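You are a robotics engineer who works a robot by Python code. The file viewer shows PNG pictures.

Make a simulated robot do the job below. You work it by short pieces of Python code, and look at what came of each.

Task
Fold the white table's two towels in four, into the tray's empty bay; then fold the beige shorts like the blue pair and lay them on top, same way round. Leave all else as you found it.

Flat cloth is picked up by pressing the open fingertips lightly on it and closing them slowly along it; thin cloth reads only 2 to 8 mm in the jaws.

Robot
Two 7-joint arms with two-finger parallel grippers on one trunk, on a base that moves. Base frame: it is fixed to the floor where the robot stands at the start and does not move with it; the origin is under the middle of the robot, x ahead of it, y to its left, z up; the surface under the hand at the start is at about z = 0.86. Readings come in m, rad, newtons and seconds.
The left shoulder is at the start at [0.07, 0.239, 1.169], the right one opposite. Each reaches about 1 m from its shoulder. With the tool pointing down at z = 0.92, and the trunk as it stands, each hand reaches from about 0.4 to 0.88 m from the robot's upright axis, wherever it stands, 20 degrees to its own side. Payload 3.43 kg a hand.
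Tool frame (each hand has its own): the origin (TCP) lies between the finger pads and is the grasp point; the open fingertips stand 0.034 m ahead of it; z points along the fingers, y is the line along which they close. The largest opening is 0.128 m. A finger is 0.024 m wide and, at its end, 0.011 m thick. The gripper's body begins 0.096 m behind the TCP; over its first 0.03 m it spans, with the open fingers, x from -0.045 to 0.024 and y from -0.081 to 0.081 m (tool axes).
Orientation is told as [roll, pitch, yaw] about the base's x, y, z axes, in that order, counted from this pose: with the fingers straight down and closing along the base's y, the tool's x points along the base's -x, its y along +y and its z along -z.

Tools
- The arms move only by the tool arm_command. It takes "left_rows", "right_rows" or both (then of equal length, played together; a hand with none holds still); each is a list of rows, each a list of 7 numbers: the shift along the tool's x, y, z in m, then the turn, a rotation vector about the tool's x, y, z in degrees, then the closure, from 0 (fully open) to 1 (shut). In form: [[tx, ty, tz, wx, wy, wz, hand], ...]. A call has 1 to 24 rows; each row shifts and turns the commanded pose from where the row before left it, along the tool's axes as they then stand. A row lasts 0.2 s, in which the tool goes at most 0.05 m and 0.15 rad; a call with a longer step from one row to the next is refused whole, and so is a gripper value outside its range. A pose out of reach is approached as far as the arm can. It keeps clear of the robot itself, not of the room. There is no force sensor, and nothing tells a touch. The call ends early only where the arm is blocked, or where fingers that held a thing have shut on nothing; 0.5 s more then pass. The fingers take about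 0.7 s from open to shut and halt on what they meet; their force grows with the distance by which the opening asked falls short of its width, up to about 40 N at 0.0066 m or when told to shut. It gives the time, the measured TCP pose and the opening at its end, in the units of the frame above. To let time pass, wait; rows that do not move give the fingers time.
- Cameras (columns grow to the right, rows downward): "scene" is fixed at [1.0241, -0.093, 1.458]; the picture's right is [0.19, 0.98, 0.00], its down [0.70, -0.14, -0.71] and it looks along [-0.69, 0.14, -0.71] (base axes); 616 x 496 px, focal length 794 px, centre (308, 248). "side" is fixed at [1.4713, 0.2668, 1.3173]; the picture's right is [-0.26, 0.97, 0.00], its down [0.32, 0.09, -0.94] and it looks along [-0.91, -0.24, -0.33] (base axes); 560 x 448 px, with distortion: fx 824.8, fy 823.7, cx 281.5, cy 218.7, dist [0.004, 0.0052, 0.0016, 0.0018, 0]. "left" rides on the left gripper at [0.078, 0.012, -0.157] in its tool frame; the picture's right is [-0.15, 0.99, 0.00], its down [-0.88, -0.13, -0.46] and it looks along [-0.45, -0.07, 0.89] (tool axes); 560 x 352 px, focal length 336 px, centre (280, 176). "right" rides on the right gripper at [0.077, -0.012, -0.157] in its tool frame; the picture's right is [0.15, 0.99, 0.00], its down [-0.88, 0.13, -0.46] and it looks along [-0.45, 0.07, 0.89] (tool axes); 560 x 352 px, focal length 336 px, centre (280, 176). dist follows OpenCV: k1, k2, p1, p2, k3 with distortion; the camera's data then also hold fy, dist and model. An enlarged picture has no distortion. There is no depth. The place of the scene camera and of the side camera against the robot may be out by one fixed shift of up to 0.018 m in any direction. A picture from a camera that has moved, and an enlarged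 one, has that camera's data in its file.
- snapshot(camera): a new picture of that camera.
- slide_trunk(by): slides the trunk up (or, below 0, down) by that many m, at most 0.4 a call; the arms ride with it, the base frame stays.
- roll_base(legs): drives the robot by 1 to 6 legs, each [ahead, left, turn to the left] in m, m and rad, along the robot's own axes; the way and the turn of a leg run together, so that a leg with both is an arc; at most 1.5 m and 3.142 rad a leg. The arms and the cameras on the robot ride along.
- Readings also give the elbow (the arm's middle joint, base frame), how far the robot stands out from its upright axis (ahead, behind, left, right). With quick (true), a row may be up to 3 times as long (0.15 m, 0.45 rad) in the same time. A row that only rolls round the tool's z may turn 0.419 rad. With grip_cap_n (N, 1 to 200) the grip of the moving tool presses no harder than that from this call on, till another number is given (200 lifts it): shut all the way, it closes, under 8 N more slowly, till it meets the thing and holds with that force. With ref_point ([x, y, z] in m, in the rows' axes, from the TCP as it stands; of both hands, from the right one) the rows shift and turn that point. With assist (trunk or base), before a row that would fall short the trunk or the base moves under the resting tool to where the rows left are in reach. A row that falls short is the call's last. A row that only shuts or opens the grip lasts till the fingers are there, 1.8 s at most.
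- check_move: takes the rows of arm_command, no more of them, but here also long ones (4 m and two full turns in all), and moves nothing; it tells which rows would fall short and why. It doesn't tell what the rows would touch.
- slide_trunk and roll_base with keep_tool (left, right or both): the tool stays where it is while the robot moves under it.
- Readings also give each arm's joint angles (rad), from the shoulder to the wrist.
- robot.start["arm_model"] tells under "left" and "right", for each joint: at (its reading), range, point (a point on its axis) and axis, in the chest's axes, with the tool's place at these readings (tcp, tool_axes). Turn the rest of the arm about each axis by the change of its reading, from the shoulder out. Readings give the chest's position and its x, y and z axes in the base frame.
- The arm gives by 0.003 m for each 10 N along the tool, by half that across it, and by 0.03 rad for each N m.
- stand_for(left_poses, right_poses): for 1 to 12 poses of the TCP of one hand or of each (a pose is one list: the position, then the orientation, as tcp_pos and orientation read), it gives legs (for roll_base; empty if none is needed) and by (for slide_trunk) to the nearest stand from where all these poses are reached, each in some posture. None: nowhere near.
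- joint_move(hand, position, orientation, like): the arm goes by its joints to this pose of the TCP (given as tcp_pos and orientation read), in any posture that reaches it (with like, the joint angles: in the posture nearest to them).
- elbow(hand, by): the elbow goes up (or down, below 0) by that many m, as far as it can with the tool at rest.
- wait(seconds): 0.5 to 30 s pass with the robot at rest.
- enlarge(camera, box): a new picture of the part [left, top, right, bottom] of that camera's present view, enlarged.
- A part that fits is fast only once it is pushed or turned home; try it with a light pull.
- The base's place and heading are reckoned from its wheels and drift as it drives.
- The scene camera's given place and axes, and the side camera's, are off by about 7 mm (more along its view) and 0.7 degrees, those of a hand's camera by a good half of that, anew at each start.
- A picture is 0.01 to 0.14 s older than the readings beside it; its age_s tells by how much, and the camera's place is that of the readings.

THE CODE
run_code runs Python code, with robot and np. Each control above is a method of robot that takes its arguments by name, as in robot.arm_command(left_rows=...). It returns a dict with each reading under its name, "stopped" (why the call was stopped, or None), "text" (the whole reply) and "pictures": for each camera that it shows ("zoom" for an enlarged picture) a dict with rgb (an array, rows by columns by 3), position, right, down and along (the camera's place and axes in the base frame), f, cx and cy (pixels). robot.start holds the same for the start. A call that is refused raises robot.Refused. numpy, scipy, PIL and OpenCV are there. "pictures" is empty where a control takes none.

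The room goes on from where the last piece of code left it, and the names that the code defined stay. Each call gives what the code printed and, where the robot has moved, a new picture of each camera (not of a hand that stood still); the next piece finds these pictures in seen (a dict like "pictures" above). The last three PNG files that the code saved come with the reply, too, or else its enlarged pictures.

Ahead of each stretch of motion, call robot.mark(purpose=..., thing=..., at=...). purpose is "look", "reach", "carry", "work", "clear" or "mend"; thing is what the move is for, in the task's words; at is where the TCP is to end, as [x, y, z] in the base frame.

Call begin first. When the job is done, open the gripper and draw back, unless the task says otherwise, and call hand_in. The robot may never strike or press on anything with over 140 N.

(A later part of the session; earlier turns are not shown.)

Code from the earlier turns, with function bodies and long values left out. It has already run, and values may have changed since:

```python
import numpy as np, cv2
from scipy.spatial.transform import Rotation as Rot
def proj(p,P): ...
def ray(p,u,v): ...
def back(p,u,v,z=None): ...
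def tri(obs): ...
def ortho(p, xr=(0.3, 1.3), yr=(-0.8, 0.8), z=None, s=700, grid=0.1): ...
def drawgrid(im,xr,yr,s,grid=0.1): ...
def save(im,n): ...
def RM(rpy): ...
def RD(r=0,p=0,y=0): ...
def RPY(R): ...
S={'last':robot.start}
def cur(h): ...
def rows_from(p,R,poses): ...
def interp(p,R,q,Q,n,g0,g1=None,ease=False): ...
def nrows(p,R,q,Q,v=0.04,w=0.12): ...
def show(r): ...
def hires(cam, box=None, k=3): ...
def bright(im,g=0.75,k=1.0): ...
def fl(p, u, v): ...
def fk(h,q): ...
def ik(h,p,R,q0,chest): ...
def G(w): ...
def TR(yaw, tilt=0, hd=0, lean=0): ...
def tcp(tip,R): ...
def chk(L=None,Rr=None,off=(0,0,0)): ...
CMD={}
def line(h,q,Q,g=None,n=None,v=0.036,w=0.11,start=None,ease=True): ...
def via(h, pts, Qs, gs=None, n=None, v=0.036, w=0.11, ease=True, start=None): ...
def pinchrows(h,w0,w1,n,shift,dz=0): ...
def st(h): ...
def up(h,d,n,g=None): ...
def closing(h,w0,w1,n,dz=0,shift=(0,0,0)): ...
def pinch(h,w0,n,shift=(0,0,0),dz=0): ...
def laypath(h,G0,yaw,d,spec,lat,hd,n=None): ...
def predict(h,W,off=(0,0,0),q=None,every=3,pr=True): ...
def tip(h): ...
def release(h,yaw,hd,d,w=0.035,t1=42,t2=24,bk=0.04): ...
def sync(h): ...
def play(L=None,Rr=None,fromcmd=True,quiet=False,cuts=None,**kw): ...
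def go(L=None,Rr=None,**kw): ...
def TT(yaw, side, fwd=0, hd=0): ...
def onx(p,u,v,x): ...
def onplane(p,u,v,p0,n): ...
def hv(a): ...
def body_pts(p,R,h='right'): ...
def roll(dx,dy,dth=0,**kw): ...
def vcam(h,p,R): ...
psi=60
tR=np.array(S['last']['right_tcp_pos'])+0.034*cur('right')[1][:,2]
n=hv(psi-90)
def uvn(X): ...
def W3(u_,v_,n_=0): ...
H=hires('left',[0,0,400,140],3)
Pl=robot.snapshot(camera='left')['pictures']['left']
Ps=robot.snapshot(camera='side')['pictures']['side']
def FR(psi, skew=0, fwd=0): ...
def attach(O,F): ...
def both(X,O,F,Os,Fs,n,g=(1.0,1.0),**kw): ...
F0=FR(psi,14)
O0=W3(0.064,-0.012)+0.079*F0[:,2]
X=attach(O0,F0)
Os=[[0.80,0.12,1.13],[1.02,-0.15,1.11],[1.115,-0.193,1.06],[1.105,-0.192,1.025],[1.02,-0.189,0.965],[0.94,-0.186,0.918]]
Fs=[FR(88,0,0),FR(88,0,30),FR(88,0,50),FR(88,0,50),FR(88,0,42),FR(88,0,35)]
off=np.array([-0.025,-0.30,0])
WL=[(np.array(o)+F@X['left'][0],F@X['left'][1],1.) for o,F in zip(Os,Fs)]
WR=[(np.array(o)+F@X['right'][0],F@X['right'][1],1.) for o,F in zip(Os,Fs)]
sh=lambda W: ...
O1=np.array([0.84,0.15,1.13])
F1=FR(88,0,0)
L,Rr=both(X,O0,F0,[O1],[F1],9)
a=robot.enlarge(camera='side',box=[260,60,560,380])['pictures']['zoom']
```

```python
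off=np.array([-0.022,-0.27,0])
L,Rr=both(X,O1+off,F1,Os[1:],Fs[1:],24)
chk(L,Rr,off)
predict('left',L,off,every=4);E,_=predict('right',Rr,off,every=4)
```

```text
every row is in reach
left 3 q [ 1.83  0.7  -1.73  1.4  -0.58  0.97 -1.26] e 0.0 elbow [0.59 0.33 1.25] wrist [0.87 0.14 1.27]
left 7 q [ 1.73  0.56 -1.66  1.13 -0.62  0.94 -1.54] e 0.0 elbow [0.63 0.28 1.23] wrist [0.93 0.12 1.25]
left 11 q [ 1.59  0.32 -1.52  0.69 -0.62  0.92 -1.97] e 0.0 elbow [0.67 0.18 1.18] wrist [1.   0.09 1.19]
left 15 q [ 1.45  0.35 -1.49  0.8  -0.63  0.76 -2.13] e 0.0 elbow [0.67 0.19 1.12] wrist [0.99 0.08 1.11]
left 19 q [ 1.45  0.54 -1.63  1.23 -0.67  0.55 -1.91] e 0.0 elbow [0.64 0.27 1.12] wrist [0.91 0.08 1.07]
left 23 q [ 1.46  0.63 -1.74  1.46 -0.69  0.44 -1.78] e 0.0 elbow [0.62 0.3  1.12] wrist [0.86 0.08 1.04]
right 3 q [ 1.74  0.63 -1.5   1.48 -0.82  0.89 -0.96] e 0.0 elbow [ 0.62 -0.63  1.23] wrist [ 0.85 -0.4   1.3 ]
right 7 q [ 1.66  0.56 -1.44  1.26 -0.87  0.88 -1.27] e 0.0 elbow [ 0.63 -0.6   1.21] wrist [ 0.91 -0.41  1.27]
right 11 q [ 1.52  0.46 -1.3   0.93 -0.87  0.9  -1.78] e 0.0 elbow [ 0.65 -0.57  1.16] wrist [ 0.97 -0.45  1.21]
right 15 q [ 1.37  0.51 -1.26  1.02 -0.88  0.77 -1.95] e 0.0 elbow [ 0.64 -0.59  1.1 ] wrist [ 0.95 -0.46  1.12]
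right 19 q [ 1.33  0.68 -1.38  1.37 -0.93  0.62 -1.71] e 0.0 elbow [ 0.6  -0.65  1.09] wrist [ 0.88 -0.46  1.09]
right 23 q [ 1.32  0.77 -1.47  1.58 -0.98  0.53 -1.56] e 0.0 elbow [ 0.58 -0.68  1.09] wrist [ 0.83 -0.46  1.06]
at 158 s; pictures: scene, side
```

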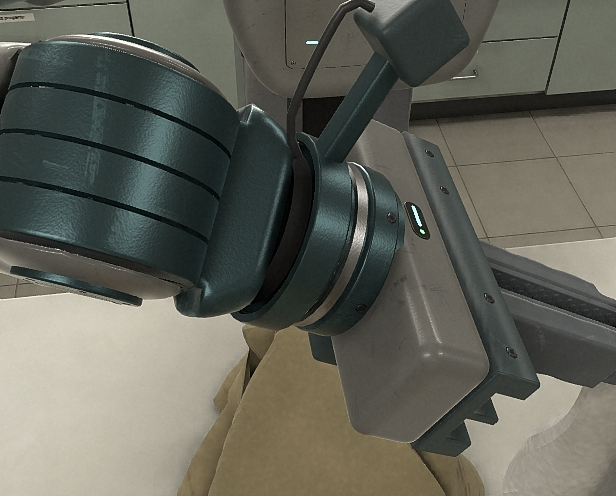

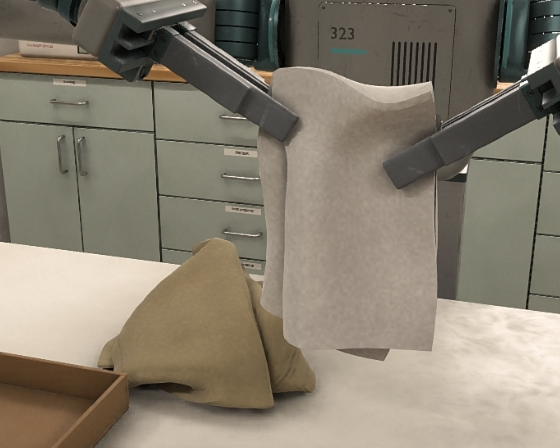

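```python
r=robot.elbow(hand='right',by=0.15);S['last']=r;show(r)
print('tool drift',cur('right')[0]-CMD['right'][0])
chk(L,Rr,off)
E,_=predict('right',Rr,off,every=4)
```

```text
t 159.6 stopped None
left [0.8397, 0.218, 1.1488] [-0.3 56.2 87.3] w 0.0111 q [1.89, 0.787, -1.77, 1.595, -0.531, 0.988, -1.079] el [0.582, 0.629, 1.268]
right [0.8371, 0.0795, 1.18] [  0.   59.1 -92.5] w 0.0093 q [2.281, 0.546, -2.339, 1.674, 0.157, 0.689, -1.47] el [0.576, -0.333, 1.401]
base [0.2001, 0.1081, 0.004] chest [0.2077, 0.1082, 1.1711]
tool drift [-3.61454296e-04  2.19443776e-03  8.57948475e-05]
every row is in reach
right 3 q [ 2.18  0.51 -2.29  1.48  0.1   0.71 -1.61] e 0.0 elbow [ 0.58 -0.59  1.37] wrist [ 0.85 -0.4   1.3 ]
right 7 q [ 2.04  0.48 -2.21  1.26  0.04  0.71 -1.83] e 0.0 elbow [ 0.61 -0.57  1.33] wrist [ 0.91 -0.41  1.27]
right 11 q [ 1.81  0.43 -2.06  0.92  0.01  0.76 -2.2 ] e 0.0 elbow [ 0.65 -0.55  1.25] wrist [ 0.97 -0.45  1.21]
right 15 q [ 1.67  0.5  -1.97  1.02  0.01  0.63 -2.42] e 0.0 elbow [ 0.65 -0.58  1.2 ] wrist [ 0.95 -0.46  1.12]
right 19 q [ 1.69  0.64 -2.04  1.37  0.01  0.45 -2.37] e 0.0 elbow [ 0.62 -0.63  1.2 ] wrist [ 0.88 -0.46  1.09]
right 23 q [ 1.7   0.71 -2.09  1.58  0.02  0.35 -2.33] e 0.0 elbow [ 0.6  -0.66  1.2 ] wrist [ 0.83 -0.46  1.06]
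at 160 s; pictures: scene, side
```

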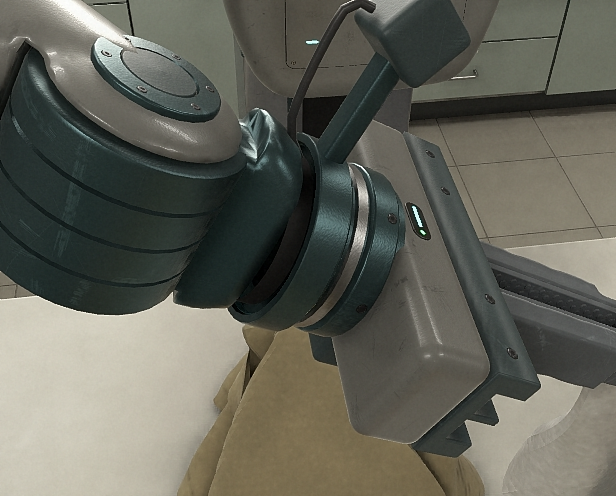

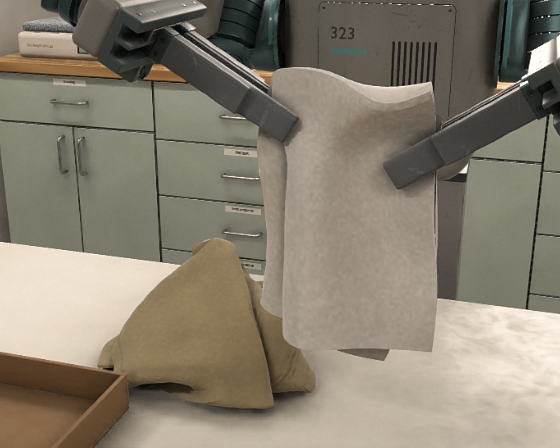

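```python
def roll(dx,dy,dth=0,**kw):
    b0=np.array(S['last']['robot x, y, heading']);old={h:cur(h) for h in('left','right')}
    c,s=np.cos(b0[2]),np.sin(b0[2])
    r=robot.roll_base(legs=[[c*dx+s*dy,-s*dx+c*dy,dth]],**kw);S['last']=r
    for h in('left','right'):
        p,R=cur(h)
        if r['stopped']: CMD[h]=(p,R)
        else:
            D=R@old[h][1].T; CMD[h]=(p+D@(CMD[h][0]-old[h][0]),D@CMD[h][1])
    show(r); return r
def frame_now(X):
    Os=[];Fq=[]
    for h in X:
        F=CMD[h][1]@X[h][1].T;Fq.append(F);Os.append(CMD[h][0]-F@X[h][0])
    return np.mean(Os,0),Rot.from_matrix(np.array(Fq)).mean().as_matrix()
robot.mark(purpose='carry',thing='white towel',at=[1.10,-0.26,1.11])
r=roll(-0.022,-0.27)
if not r['stopped']:
    O,F=frame_now(X);print(O);X=attach(O,F)
    L,Rr=both(X,O,F,[[1.02,-0.17,1.11],[1.118,-0.190,1.065]],Fs[1:3],12)
    r=go(L,Rr)
```

```text
t 162.2 stopped None
left [0.8157, -0.0524, 1.1491] [-0.3 56.1 87.3] w 0.0111 q [1.892, 0.787, -1.77, 1.597, -0.531, 0.986, -1.077] el [0.558, 0.36, 1.2679]
right [0.8133, -0.1909, 1.18] [  0.   59.1 -92.5] w 0.0093 q [2.281, 0.546, -2.339, 1.674, 0.159, 0.689, -1.471] el [0.551, -0.602, 1.401]
base [0.1808, -0.1638, 0.0] chest [0.1841, -0.1617, 1.1711]
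[ 0.81610088 -0.12038115  1.13008211]
t 165.8 stopped None
left [1.1059, -0.1238, 1.0758] [-65.   32.4  38.9] w 0.0108 q [1.527, 0.206, -1.407, 0.487, -0.642, 0.934, -2.203] el [0.674, 0.136, 1.159]
right [1.0769, -0.2604, 1.0967] [ 66.5  34.  -40.6] w 0.009 q [1.682, 0.452, -1.843, 0.869, -0.168, 0.723, -2.283] el [0.648, -0.558, 1.207]
base [0.1808, -0.1637, 0.0] chest [0.1854, -0.1614, 1.1714]
left err mm [ 1.9 -3.9  1.1] deg [-0.3  0.  -0.4]
right err mm [-0.4  0.9 -0.5] deg [ 0.3  0.5 -0.4]
at 166 s; pictures: scene, right, left, side
```

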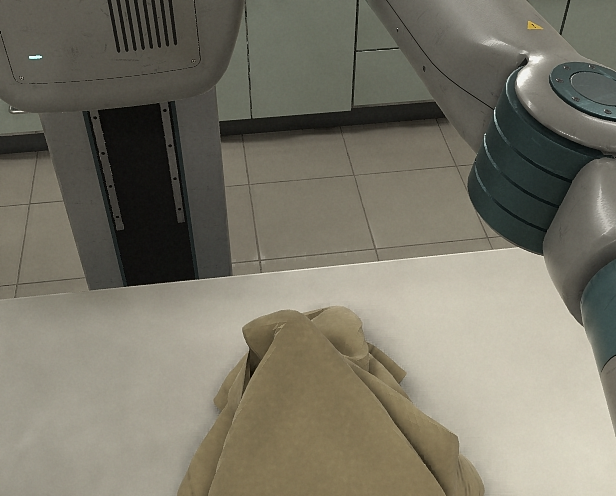

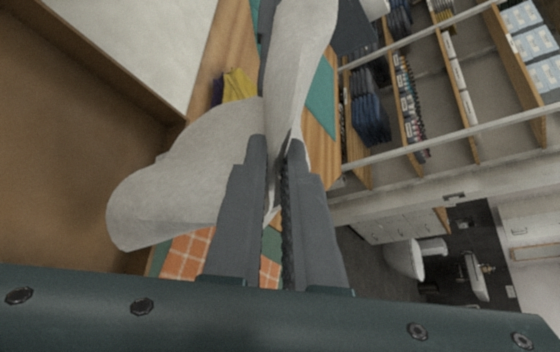

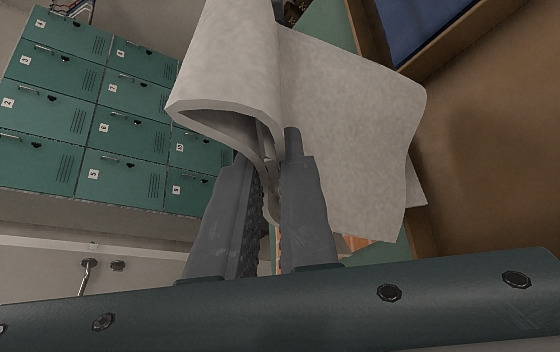

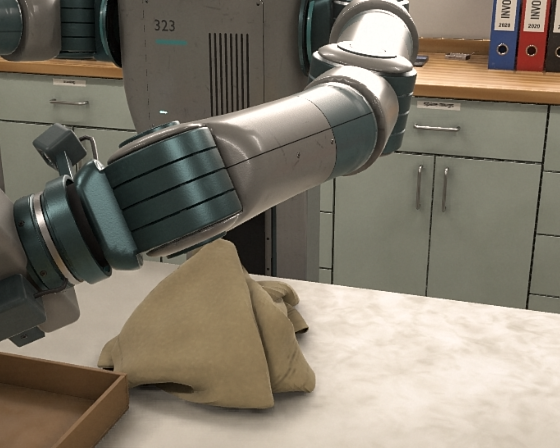

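```python
Pl=seen['left'];Pr=seen['right']
Hl=hires('left',[270,0,480,270],4);Hr=hires('right',[80,60,290,290],4)
def epi(pa,uv,pb,im,c):
    d_=ray(pa,*uv)
    for s in np.arange(0.15,0.45,0.01):
        q=proj(pb,pa['position']+s*d_)[0];cv2.circle(im,(int(q[0]),int(q[1])),4 if round(s*100)%5==0 else 2,c,-1)
    print(uv,[(s,(pa['position']+s*d_).round(3).tolist()) for s in(0.25,0.3,0.35)])
im=Hr['rgb'].copy()
epi(Pl,(427,92),Hr,im,(255,0,0));epi(Pl,(396,243),Hr,im,(0,255,0));epi(Pl,(428,204),Hr,im,(0,0,255))
save(im,'a.png');save(Hl['rgb'],'b.png')
print(back(Pr,187,122,0.90).round(3),back(Pl,395,68,0.90).round(3))
```

```text
(427, 92) [(0.25, [1.061, -0.185, 0.981]), (0.3, [1.076, -0.216, 0.944]), (0.35, [1.091, -0.246, 0.908])]
(396, 243) [(0.25, [1.126, -0.105, 0.97]), (0.3, [1.154, -0.119, 0.931]), (0.35, [1.182, -0.134, 0.892])]
(428, 204) [(0.25, [1.099, -0.124, 0.961]), (0.3, [1.122, -0.142, 0.92]), (0.35, [1.144, -0.16, 0.879])]
[ 1.154 -0.091  0.9  ] [ 1.114 -0.307  0.9  ]
at 168 s; pictures: a.png, b.png
```

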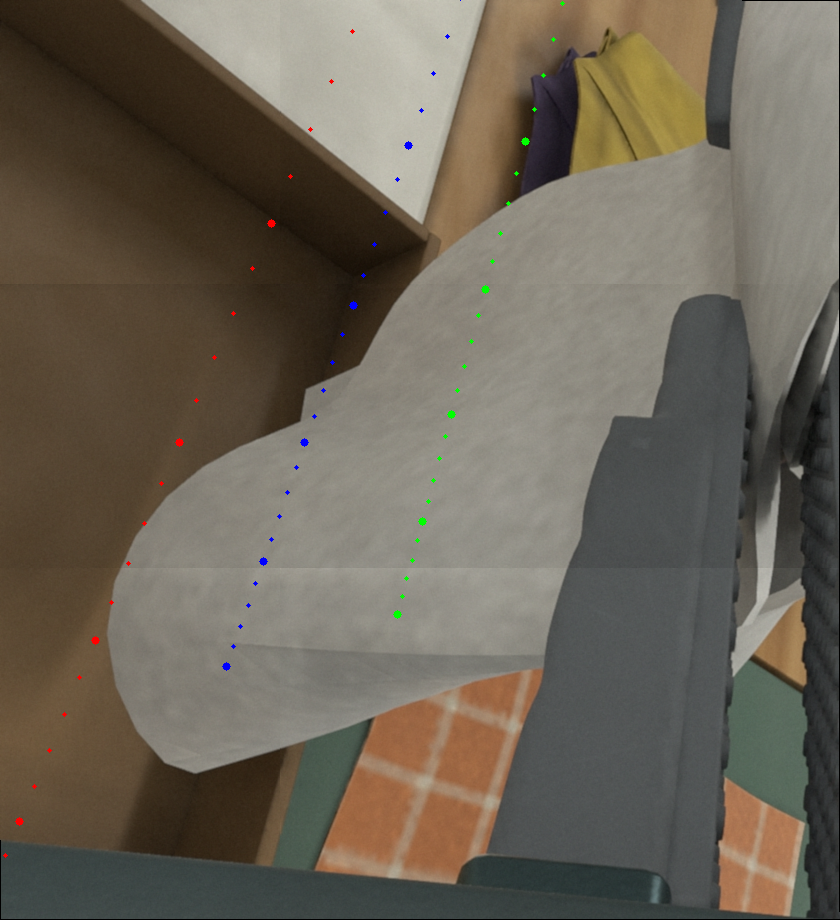

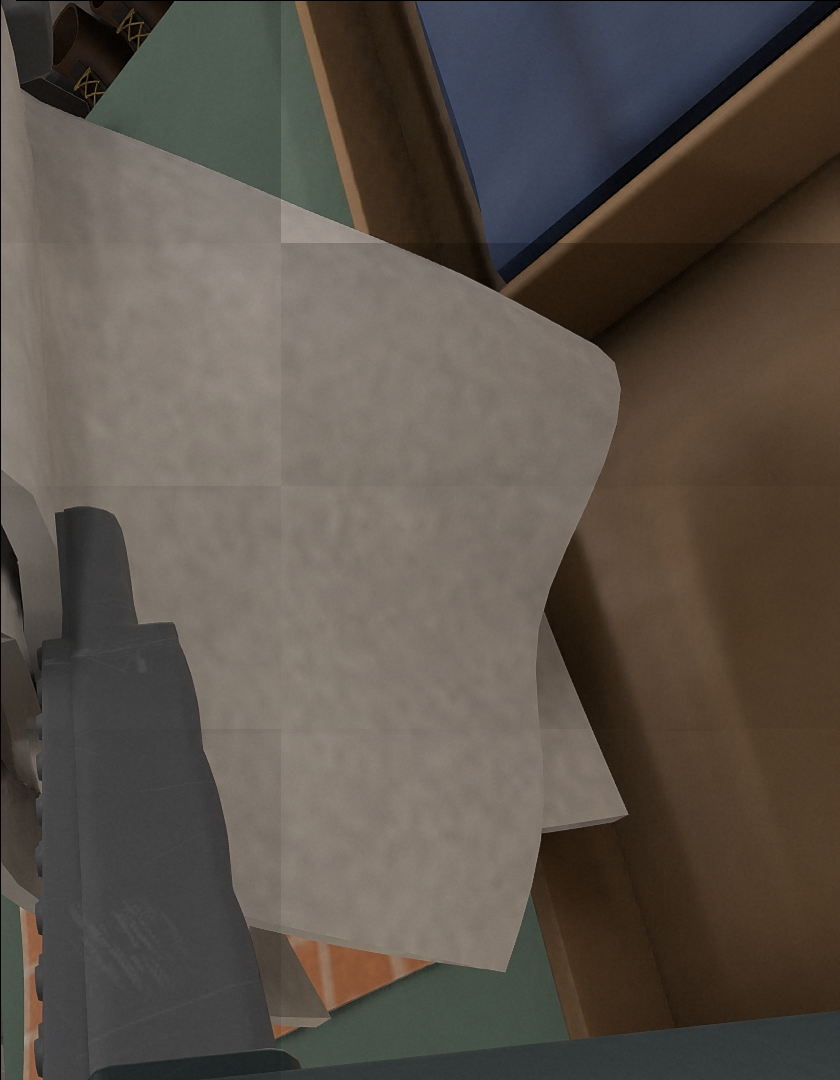

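```python
O,F=frame_now(X)
L,Rr=both(X,O,F,[[1.108,-0.195,1.025],[1.05,-0.195,0.998],[0.99,-0.194,0.955],[0.945,-0.192,0.92]],[FR(88,0,50),FR(88,0,48),FR(88,0,42),FR(88,0,36)],14)
print([min(body_pts(p,R)[:,2].min() for p,R,g in W).round(3) for W in(L,Rr)])
E,_=predict('right',Rr,every=7)
robot.mark(purpose='carry',thing='white towel',at=list(Rr[-1][0]))
r=go(L,Rr)
```

```text
[np.float64(0.899), np.float64(0.922)]
right 6 q [ 1.64  0.63 -1.88  1.28 -0.18  0.49 -2.3 ] e 0.0 elbow [ 0.62 -0.63  1.18] wrist [ 0.9  -0.47  1.11]
right 13 q [ 1.64  0.74 -2.    1.56 -0.17  0.37 -2.2 ] e 0.0 elbow [ 0.59 -0.67  1.18] wrist [ 0.83 -0.46  1.06]
t 171.8 stopped None
left [0.9348, -0.1249, 0.9347] [-53.3  41.6  46.1] w 0.0111 q [1.443, 0.604, -1.707, 1.429, -0.723, 0.436, -1.796] el [0.615, 0.296, 1.12]
right [0.913, -0.2616, 0.9602] [ 55.1  44.1 -47.9] w 0.0093 q [1.644, 0.737, -1.997, 1.569, -0.145, 0.346, -2.22] el [0.587, -0.666, 1.183]
base [0.1809, -0.1637, 0.0] chest [0.1845, -0.1616, 1.1708]
left err mm [ 0.9 -2.9  1.3] deg [-0.1 -0.8 -0.3]
right err mm [-0.2  2.  -0.2] deg [ 0.4 -0.1 -0.5]
at 172 s; pictures: scene, right, left, side
```

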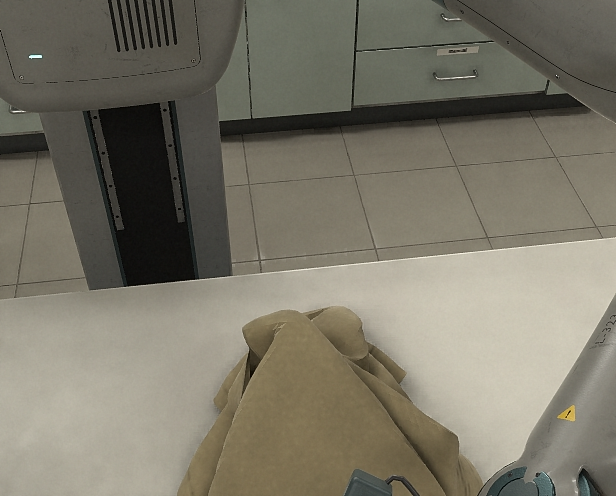

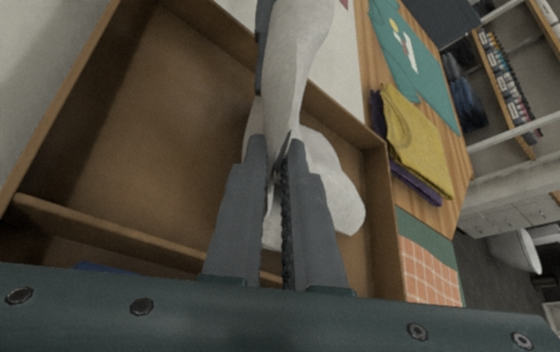

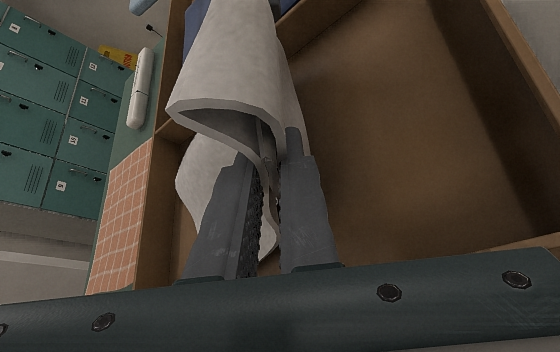

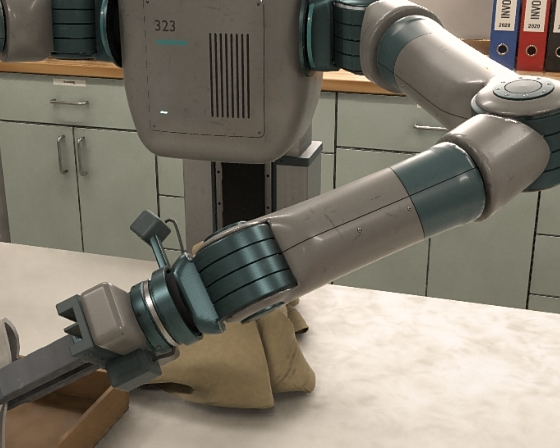

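```python
O,F=frame_now(X)
def rel2(h,steps):
    W=[]
    for dx,dz,out,f,w in steps:
        Fq=FR(88,0,f);R=Fq@X[h][1];W.append((O+dx*hv(-2)+[0,0,dz]+Fq@X[h][0]-out*R[:,2],R,G(w)))
    return W
steps=[(-0.002,0.002,0.0,36,0.022),(-0.008,0.004,0.002,36,0.032),(-0.025,0.005,0.004,35,0.034),(-0.045,0.006,0.010,33,0.034),(-0.06,0.007,0.025,30,0.034),(-0.066,0.010,0.05,27,0.034),(-0.066,0.018,0.075,24,0.034),(-0.06,0.04,0.095,20,0.04),(-0.05,0.07,0.105,15,0.05)]
L=rel2('left',steps);Rr=rel2('right',steps)
for W in(L,Rr): print([body_pts(p,R)[np.argmin(body_pts(p,R)[:,2])].round(3).tolist() for p,R,g in W[2:7]])
chk(L,Rr);E,_=predict('right',Rr,every=3)
if E[:,2].min()>1.16:
    robot.mark(purpose='clear',thing='white towel',at=list(Rr[-1][0]))
    r=go(L,Rr)
```

```text
[[0.836, -0.01, 0.908], [0.814, -0.005, 0.915], [0.794, 0.008, 0.928], [0.783, 0.03, 0.948], [0.779, 0.05, 0.974]]
[[0.811, -0.369, 0.93], [0.79, -0.373, 0.937], [0.771, -0.386, 0.95], [0.76, -0.407, 0.971], [0.756, -0.428, 0.996]]
every row is in reach
right 2 q [ 1.69  0.77 -2.04  1.66 -0.15  0.32 -2.19] e 0.0 elbow [ 0.58 -0.68  1.19] wrist [ 0.81 -0.47  1.07]
right 5 q [ 1.87  0.87 -2.19  1.78 -0.13  0.4  -2.04] e 0.0 elbow [ 0.54 -0.71  1.24] wrist [ 0.78 -0.5   1.11]
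right 8 q [ 2.08  0.83 -2.29  1.57 -0.09  0.77 -1.78] e 0.0 elbow [ 0.53 -0.7   1.3 ] wrist [ 0.82 -0.55  1.21]
t 175.0 stopped None
left [0.8785, -0.0337, 1.0636] [-26.2  53.3  66.1] w 0.0498 q [1.751, 0.778, -1.81, 1.51, -0.559, 0.82, -1.454] el [0.571, 0.357, 1.224]
right [0.8613, -0.3494, 1.0902] [ 27.2  55.9 -69.5] w 0.0501 q [2.035, 0.859, -2.204, 1.585, -0.18, 0.759, -1.705] el [0.527, -0.707, 1.289]
base [0.1808, -0.1637, 0.0] chest [0.1841, -0.1615, 1.1721]
left err mm [ 1.1 -0.8 -0.6] deg [-0.3 -0.3 -0.4]
right err mm [-1.2  2.5 -0.4] deg [ 0.   0.1 -0.6]
at 175 s; pictures: scene, right, left, side
```

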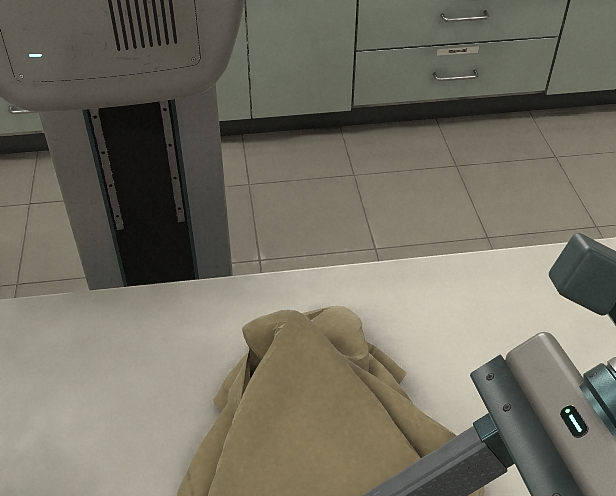

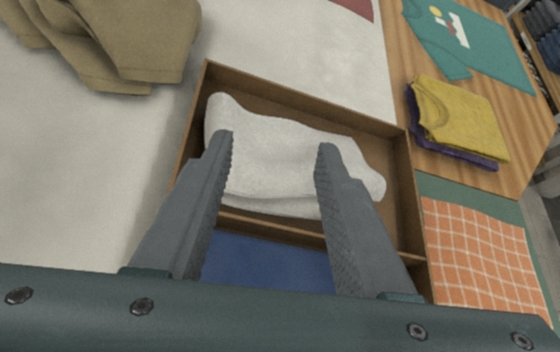

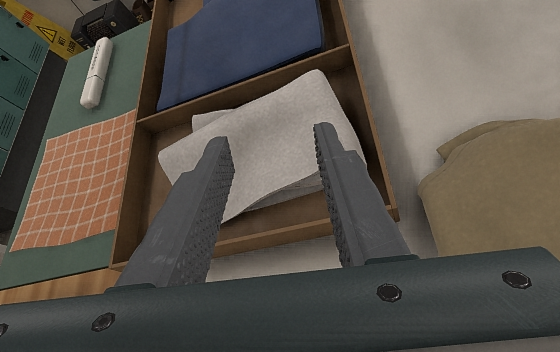

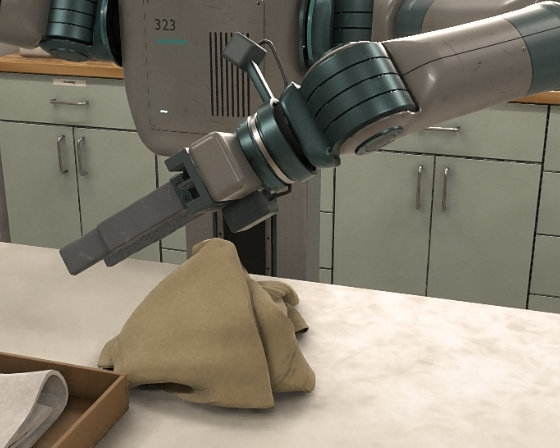

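```python
Hl=hires('left',[140,50,400,240],4);Hr=hires('right',[170,60,430,250],4)
save(bright(Hl['rgb'],0.8),'a.png');save(Hr['rgb'],'b.png')
save(np.hstack([ortho(H_,(0.8,1.18),(-0.33,-0.05),z=0.88,s=1800,grid=0.02) for H_ in(Hl,Hr)]),'c.png')
```

```text
at 175 s; pictures: a.png, b.png, c.png
```

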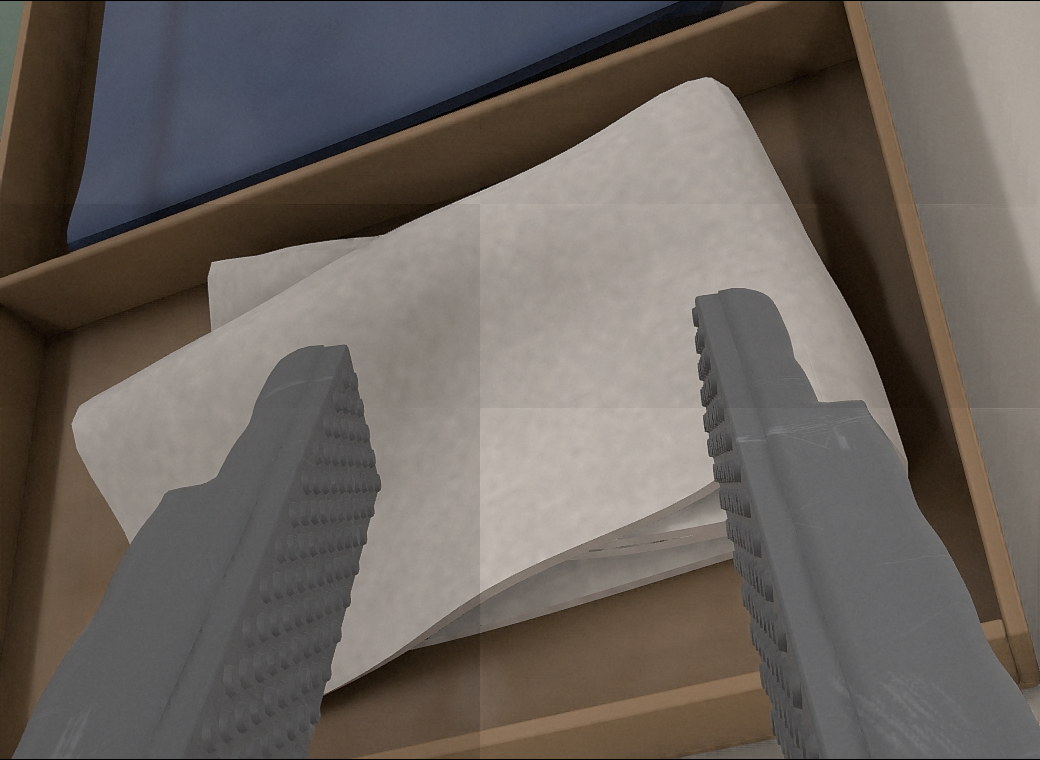

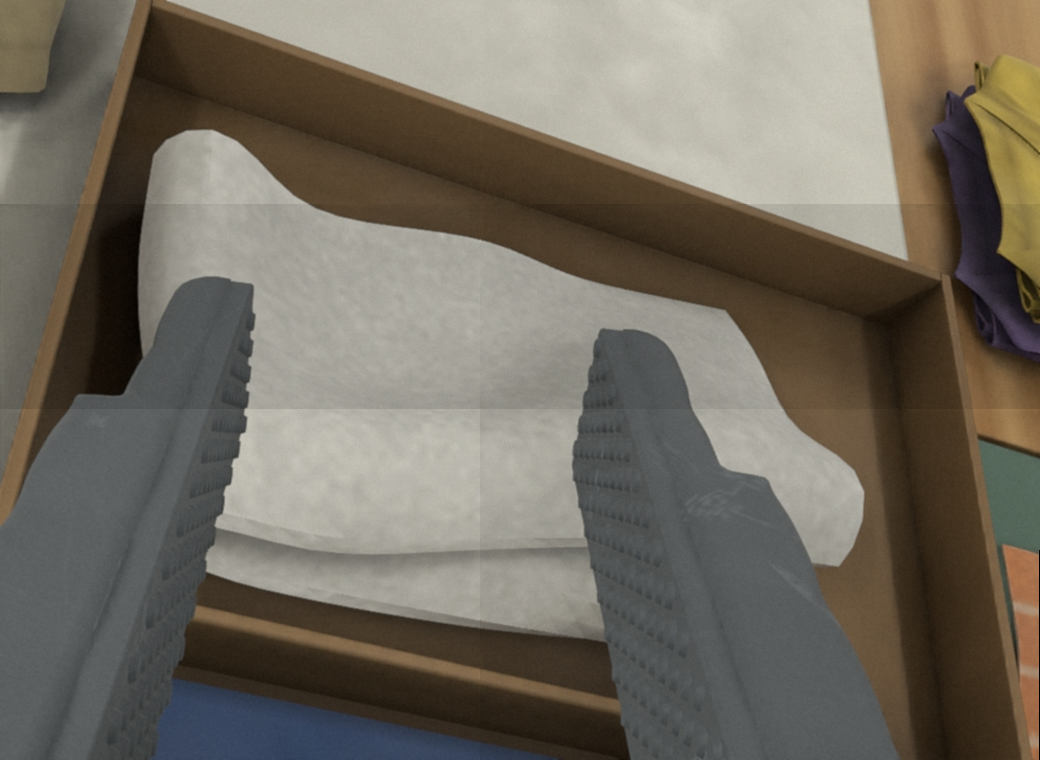

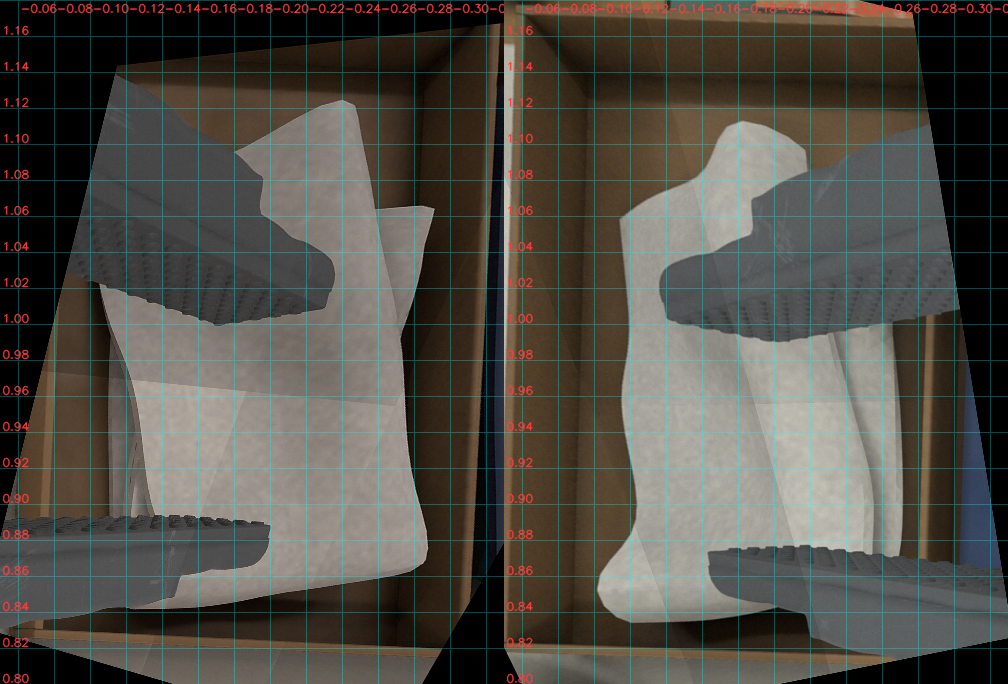

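```python
Q=TT(-92,8,12,0)
Rr=via('right',[tcp([0.97,-0.215,1.12],Q)],Q,0.0,n=10,start=st('right'))
QL=TT(88,25,8,0)
L=via('left',[tcp([0.93,0.04,1.10],QL)],QL,G(0.10),n=10,start=st('left'))
chk(L,Rr)
robot.mark(purpose='look',thing='white towel',at=list(Rr[-1][0]))
r=go(L,Rr)
Hr2=hires('right',[130,0,450,240],4)
save(Hr2['rgb'],'a.png');save(ortho(Hr2,(0.8,1.18),(-0.33,-0.05),z=0.88,s=2400,grid=0.02),'b.png')
```

```text
every row is in reach
t 178.3 stopped None
left [0.9272, 0.0535, 1.1301] [-8.9 24.7 83.9] w 0.0999 q [2.068, 0.576, -2.056, 1.183, -0.773, 1.246, -1.206] el [0.585, 0.288, 1.337]
right [0.9633, -0.2163, 1.1522] [ 12.    8.3 -90.6] w 0.1281 q [2.126, 0.143, -2.171, 0.981, -0.859, 1.257, -0.895] el [0.623, -0.434, 1.382]
base [0.1808, -0.1637, 0.0] chest [0.1848, -0.1603, 1.1713]
left err mm [ 1.  -0.9 -0.5] deg [-0.2 -0.1 -0.4]
right err mm [ 0.5  3.4 -0.7] deg [ 0.1  0.1 -0.3]
at 178 s; pictures: scene, right, left, side, a.png, b.png
```

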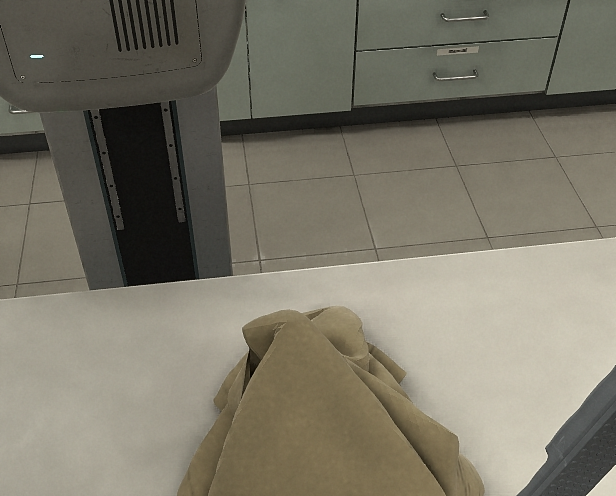

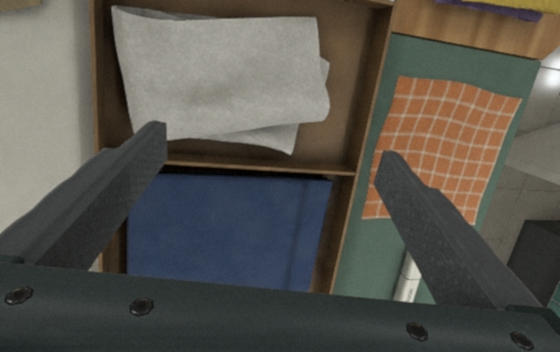

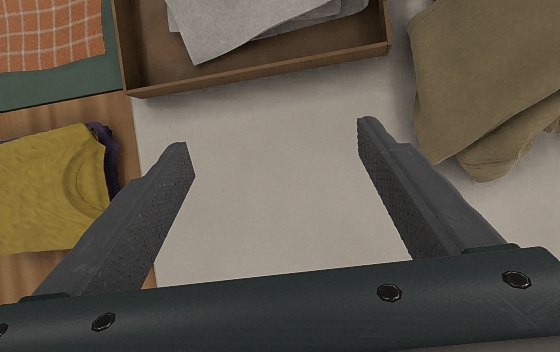

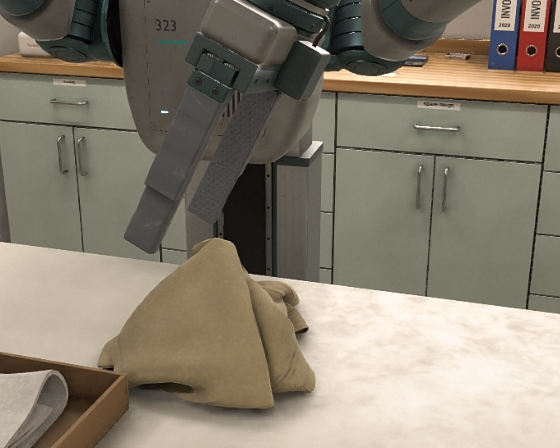

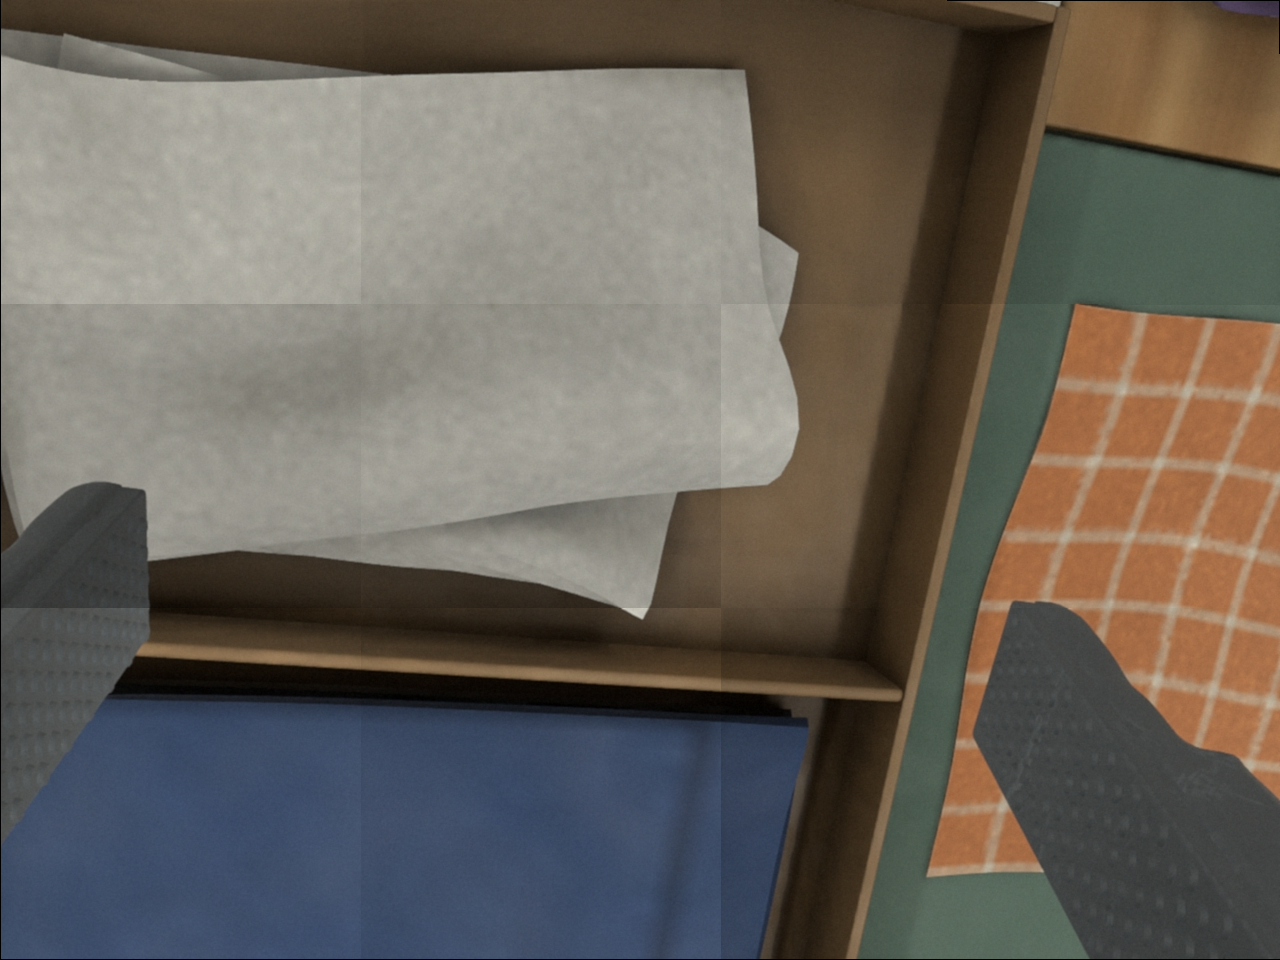

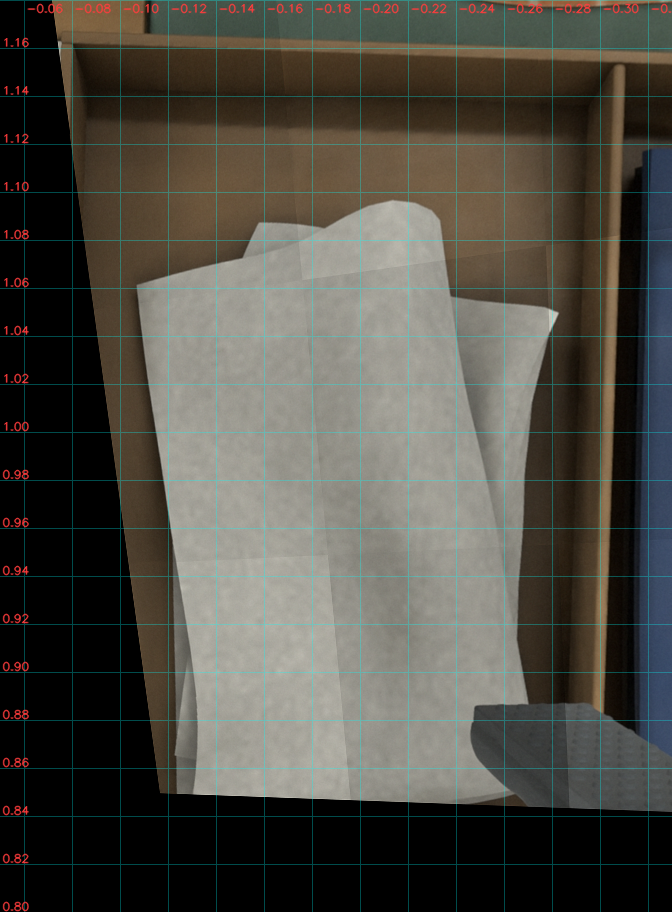

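```python
Q=TT(-92,0,32,0)
a=np.array([1.083,-0.214,0.8735]);b=np.array([1.074,-0.254,0.8735])
Rr=via('right',[tcp(a+[-0.015,0,0.07],Q),tcp(a,Q)],Q,[1.0,1.0],n=10,start=st('right'));Rr+=[Rr[-1]]
Rr+=interp(tcp(a,Q),Q,tcp(b,Q),Q,5,1.0,None,True)
Q2=TT(-92,8,12,0)
W2=via('right',[tcp(b+[-0.004,0,0.04],Q),tcp([0.97,-0.215,1.10],Q2)],[Q,Q2],[1.0,0.0],n=8,start=Rr[-1])
chk(None,Rr+W2)
robot.mark(purpose='mend',thing='white towel',at=list(Rr[-1][0]))
r=go(None,Rr)
Pa=robot.snapshot(camera='right')['pictures']['right'];save(Pa['rgb'],'a.png')
```

```text
every row is in reach
t 181.8 stopped None
left [0.9267, 0.0539, 1.1309] [-9.  24.8 83.9] w 0.0999 q [2.066, 0.574, -2.054, 1.175, -0.771, 1.25, -1.208] el [0.585, 0.287, 1.336]
right [1.0566, -0.2473, 0.91] [ 32.7   1.9 -92. ] w 0.0 q [1.742, 0.171, -2.164, 1.061, -1.649, 0.808, -0.475] el [0.673, -0.446, 1.226]
base [0.1809, -0.1637, 0.0] chest [0.1831, -0.1598, 1.1707]
right err mm [0.6 6.7 7.7] deg [ 0.8 -0.8 -0.3]
at 182 s; pictures: scene, right, side, a.png
```

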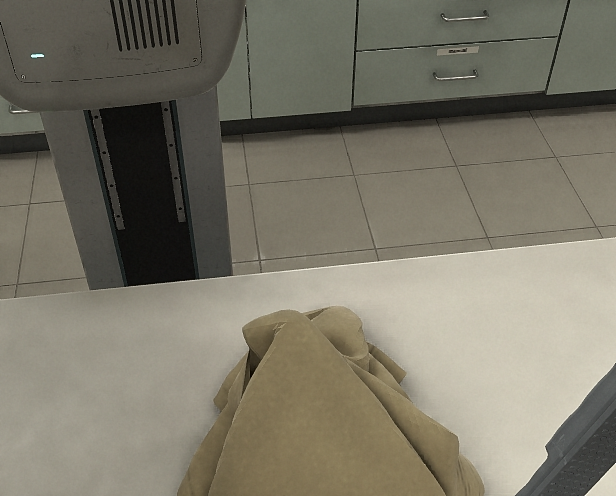

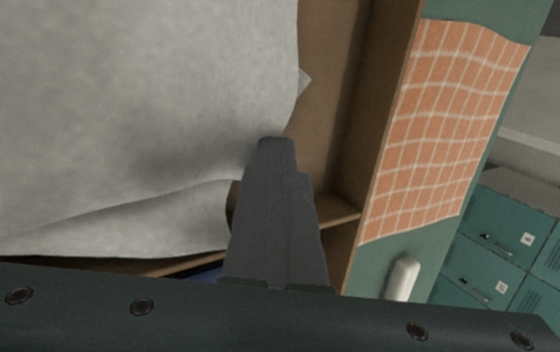

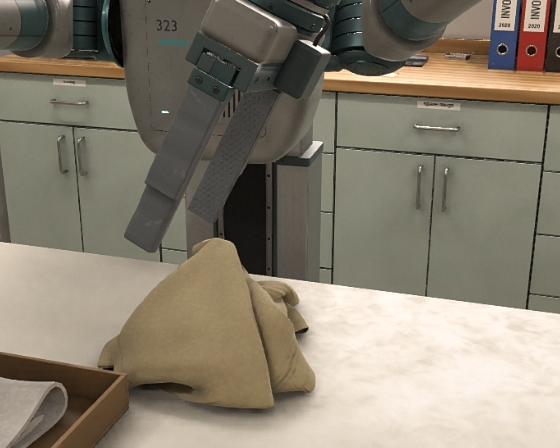

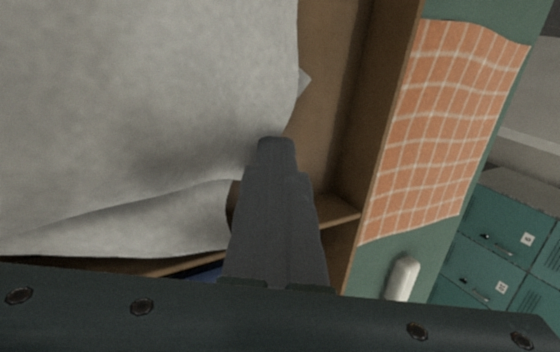

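```python
robot.mark(purpose='clear',thing='white towel',at=list(W2[-1][0]))
r=go(None,W2)
Hr3=hires('right',[90,0,450,240],3)
save(np.hstack([ortho(H_,(0.8,1.18),(-0.35,-0.05),z=0.88,s=2000,grid=0.02) for H_ in(Hr2,Hr3)]),'b.png')
```

```text
t 184.7 stopped None
left [0.9276, 0.0534, 1.1305] [-8.9 24.7 83.9] w 0.0999 q [2.068, 0.576, -2.056, 1.18, -0.771, 1.248, -1.206] el [0.585, 0.288, 1.337]
right [0.9622, -0.217, 1.1335] [ 12.2   8.3 -91. ] w 0.1281 q [2.002, 0.211, -1.899, 1.026, -1.145, 1.347, -0.778] el [0.64, -0.46, 1.34]
base [0.1808, -0.1637, 0.0] chest [0.1849, -0.1604, 1.1709]
right err mm [-0.6  2.7  0.6] deg [ 0.1 -0.1 -0.7]
at 185 s; pictures: scene, right, side, b.png
```

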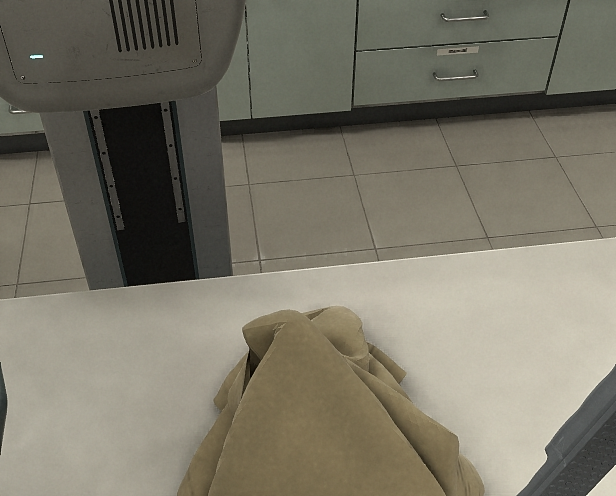

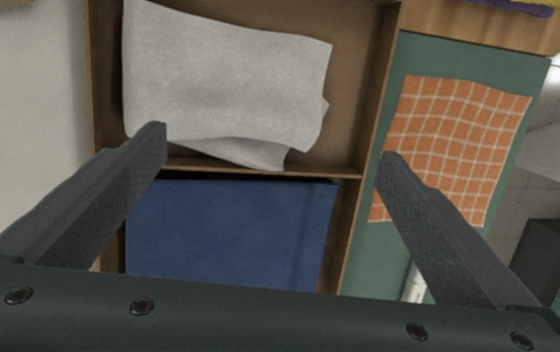

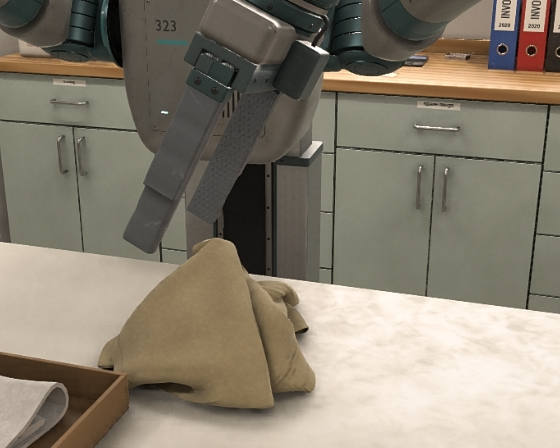

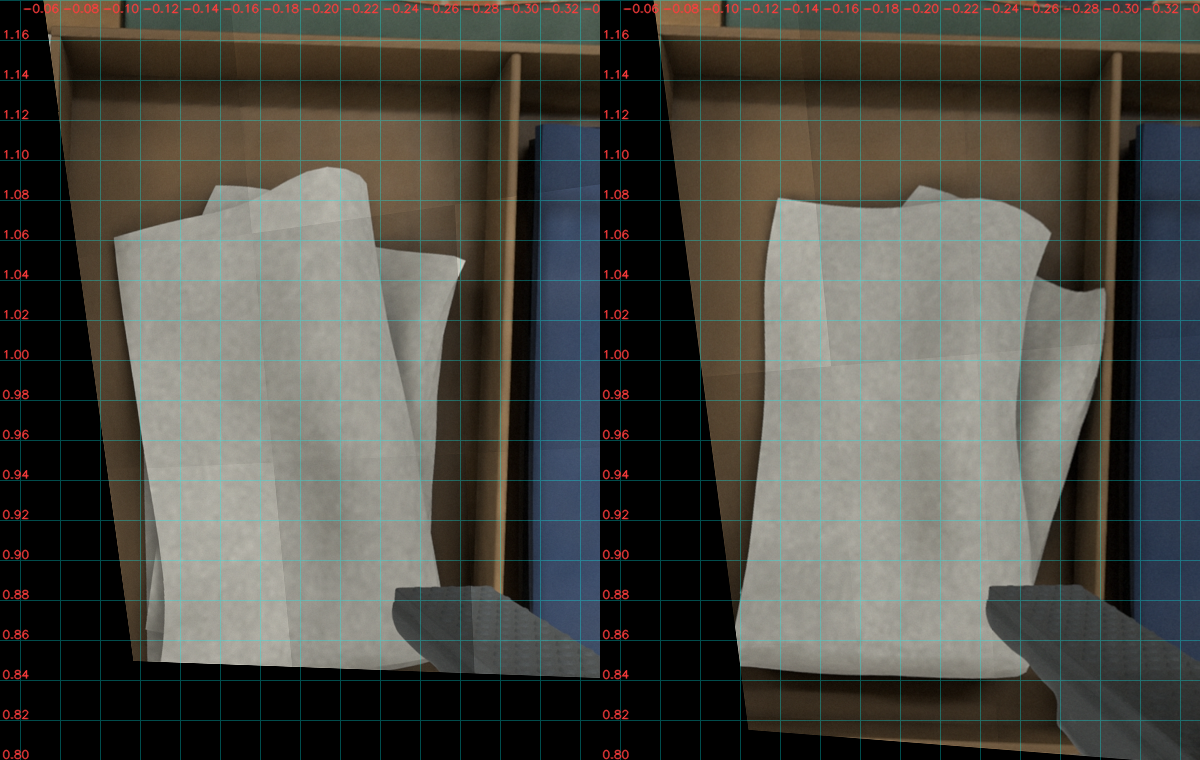

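```python
Q=TT(-92,0,30,0)
a=np.array([1.094,-0.213,0.871])
Rr=via('right',[tcp(a+[0.0,0,0.06],Q),tcp(a,Q)],Q,[1.0,1.0],n=10,start=st('right'));Rr+=[Rr[-1]]
chk(None,Rr)
robot.mark(purpose='mend',thing='white towel',at=list(Rr[-1][0]))
r=go(None,Rr)
H=hires('right',[160,40,400,200],4);save(H['rgb'],'a.png')
```

```text
every row is in reach
t 187.2 stopped None
left [0.9265, 0.0536, 1.1311] [-9.  24.8 83.9] w 0.0999 q [2.068, 0.576, -2.056, 1.182, -0.771, 1.248, -1.206] el [0.585, 0.288, 1.337]
right [1.0772, -0.2115, 0.9045] [ 30.2   0.9 -92.4] w 0.0 q [1.665, 0.04, -2.1, 0.792, -1.538, 0.892, -0.661] el [0.678, -0.389, 1.196]
base [0.1808, -0.1637, 0.0] chest [0.184, -0.1601, 1.1711]
right err mm [0.2 1.5 4.1] deg [-0.1 -0.2 -0.7]
at 188 s; pictures: scene, right, side, a.png
```

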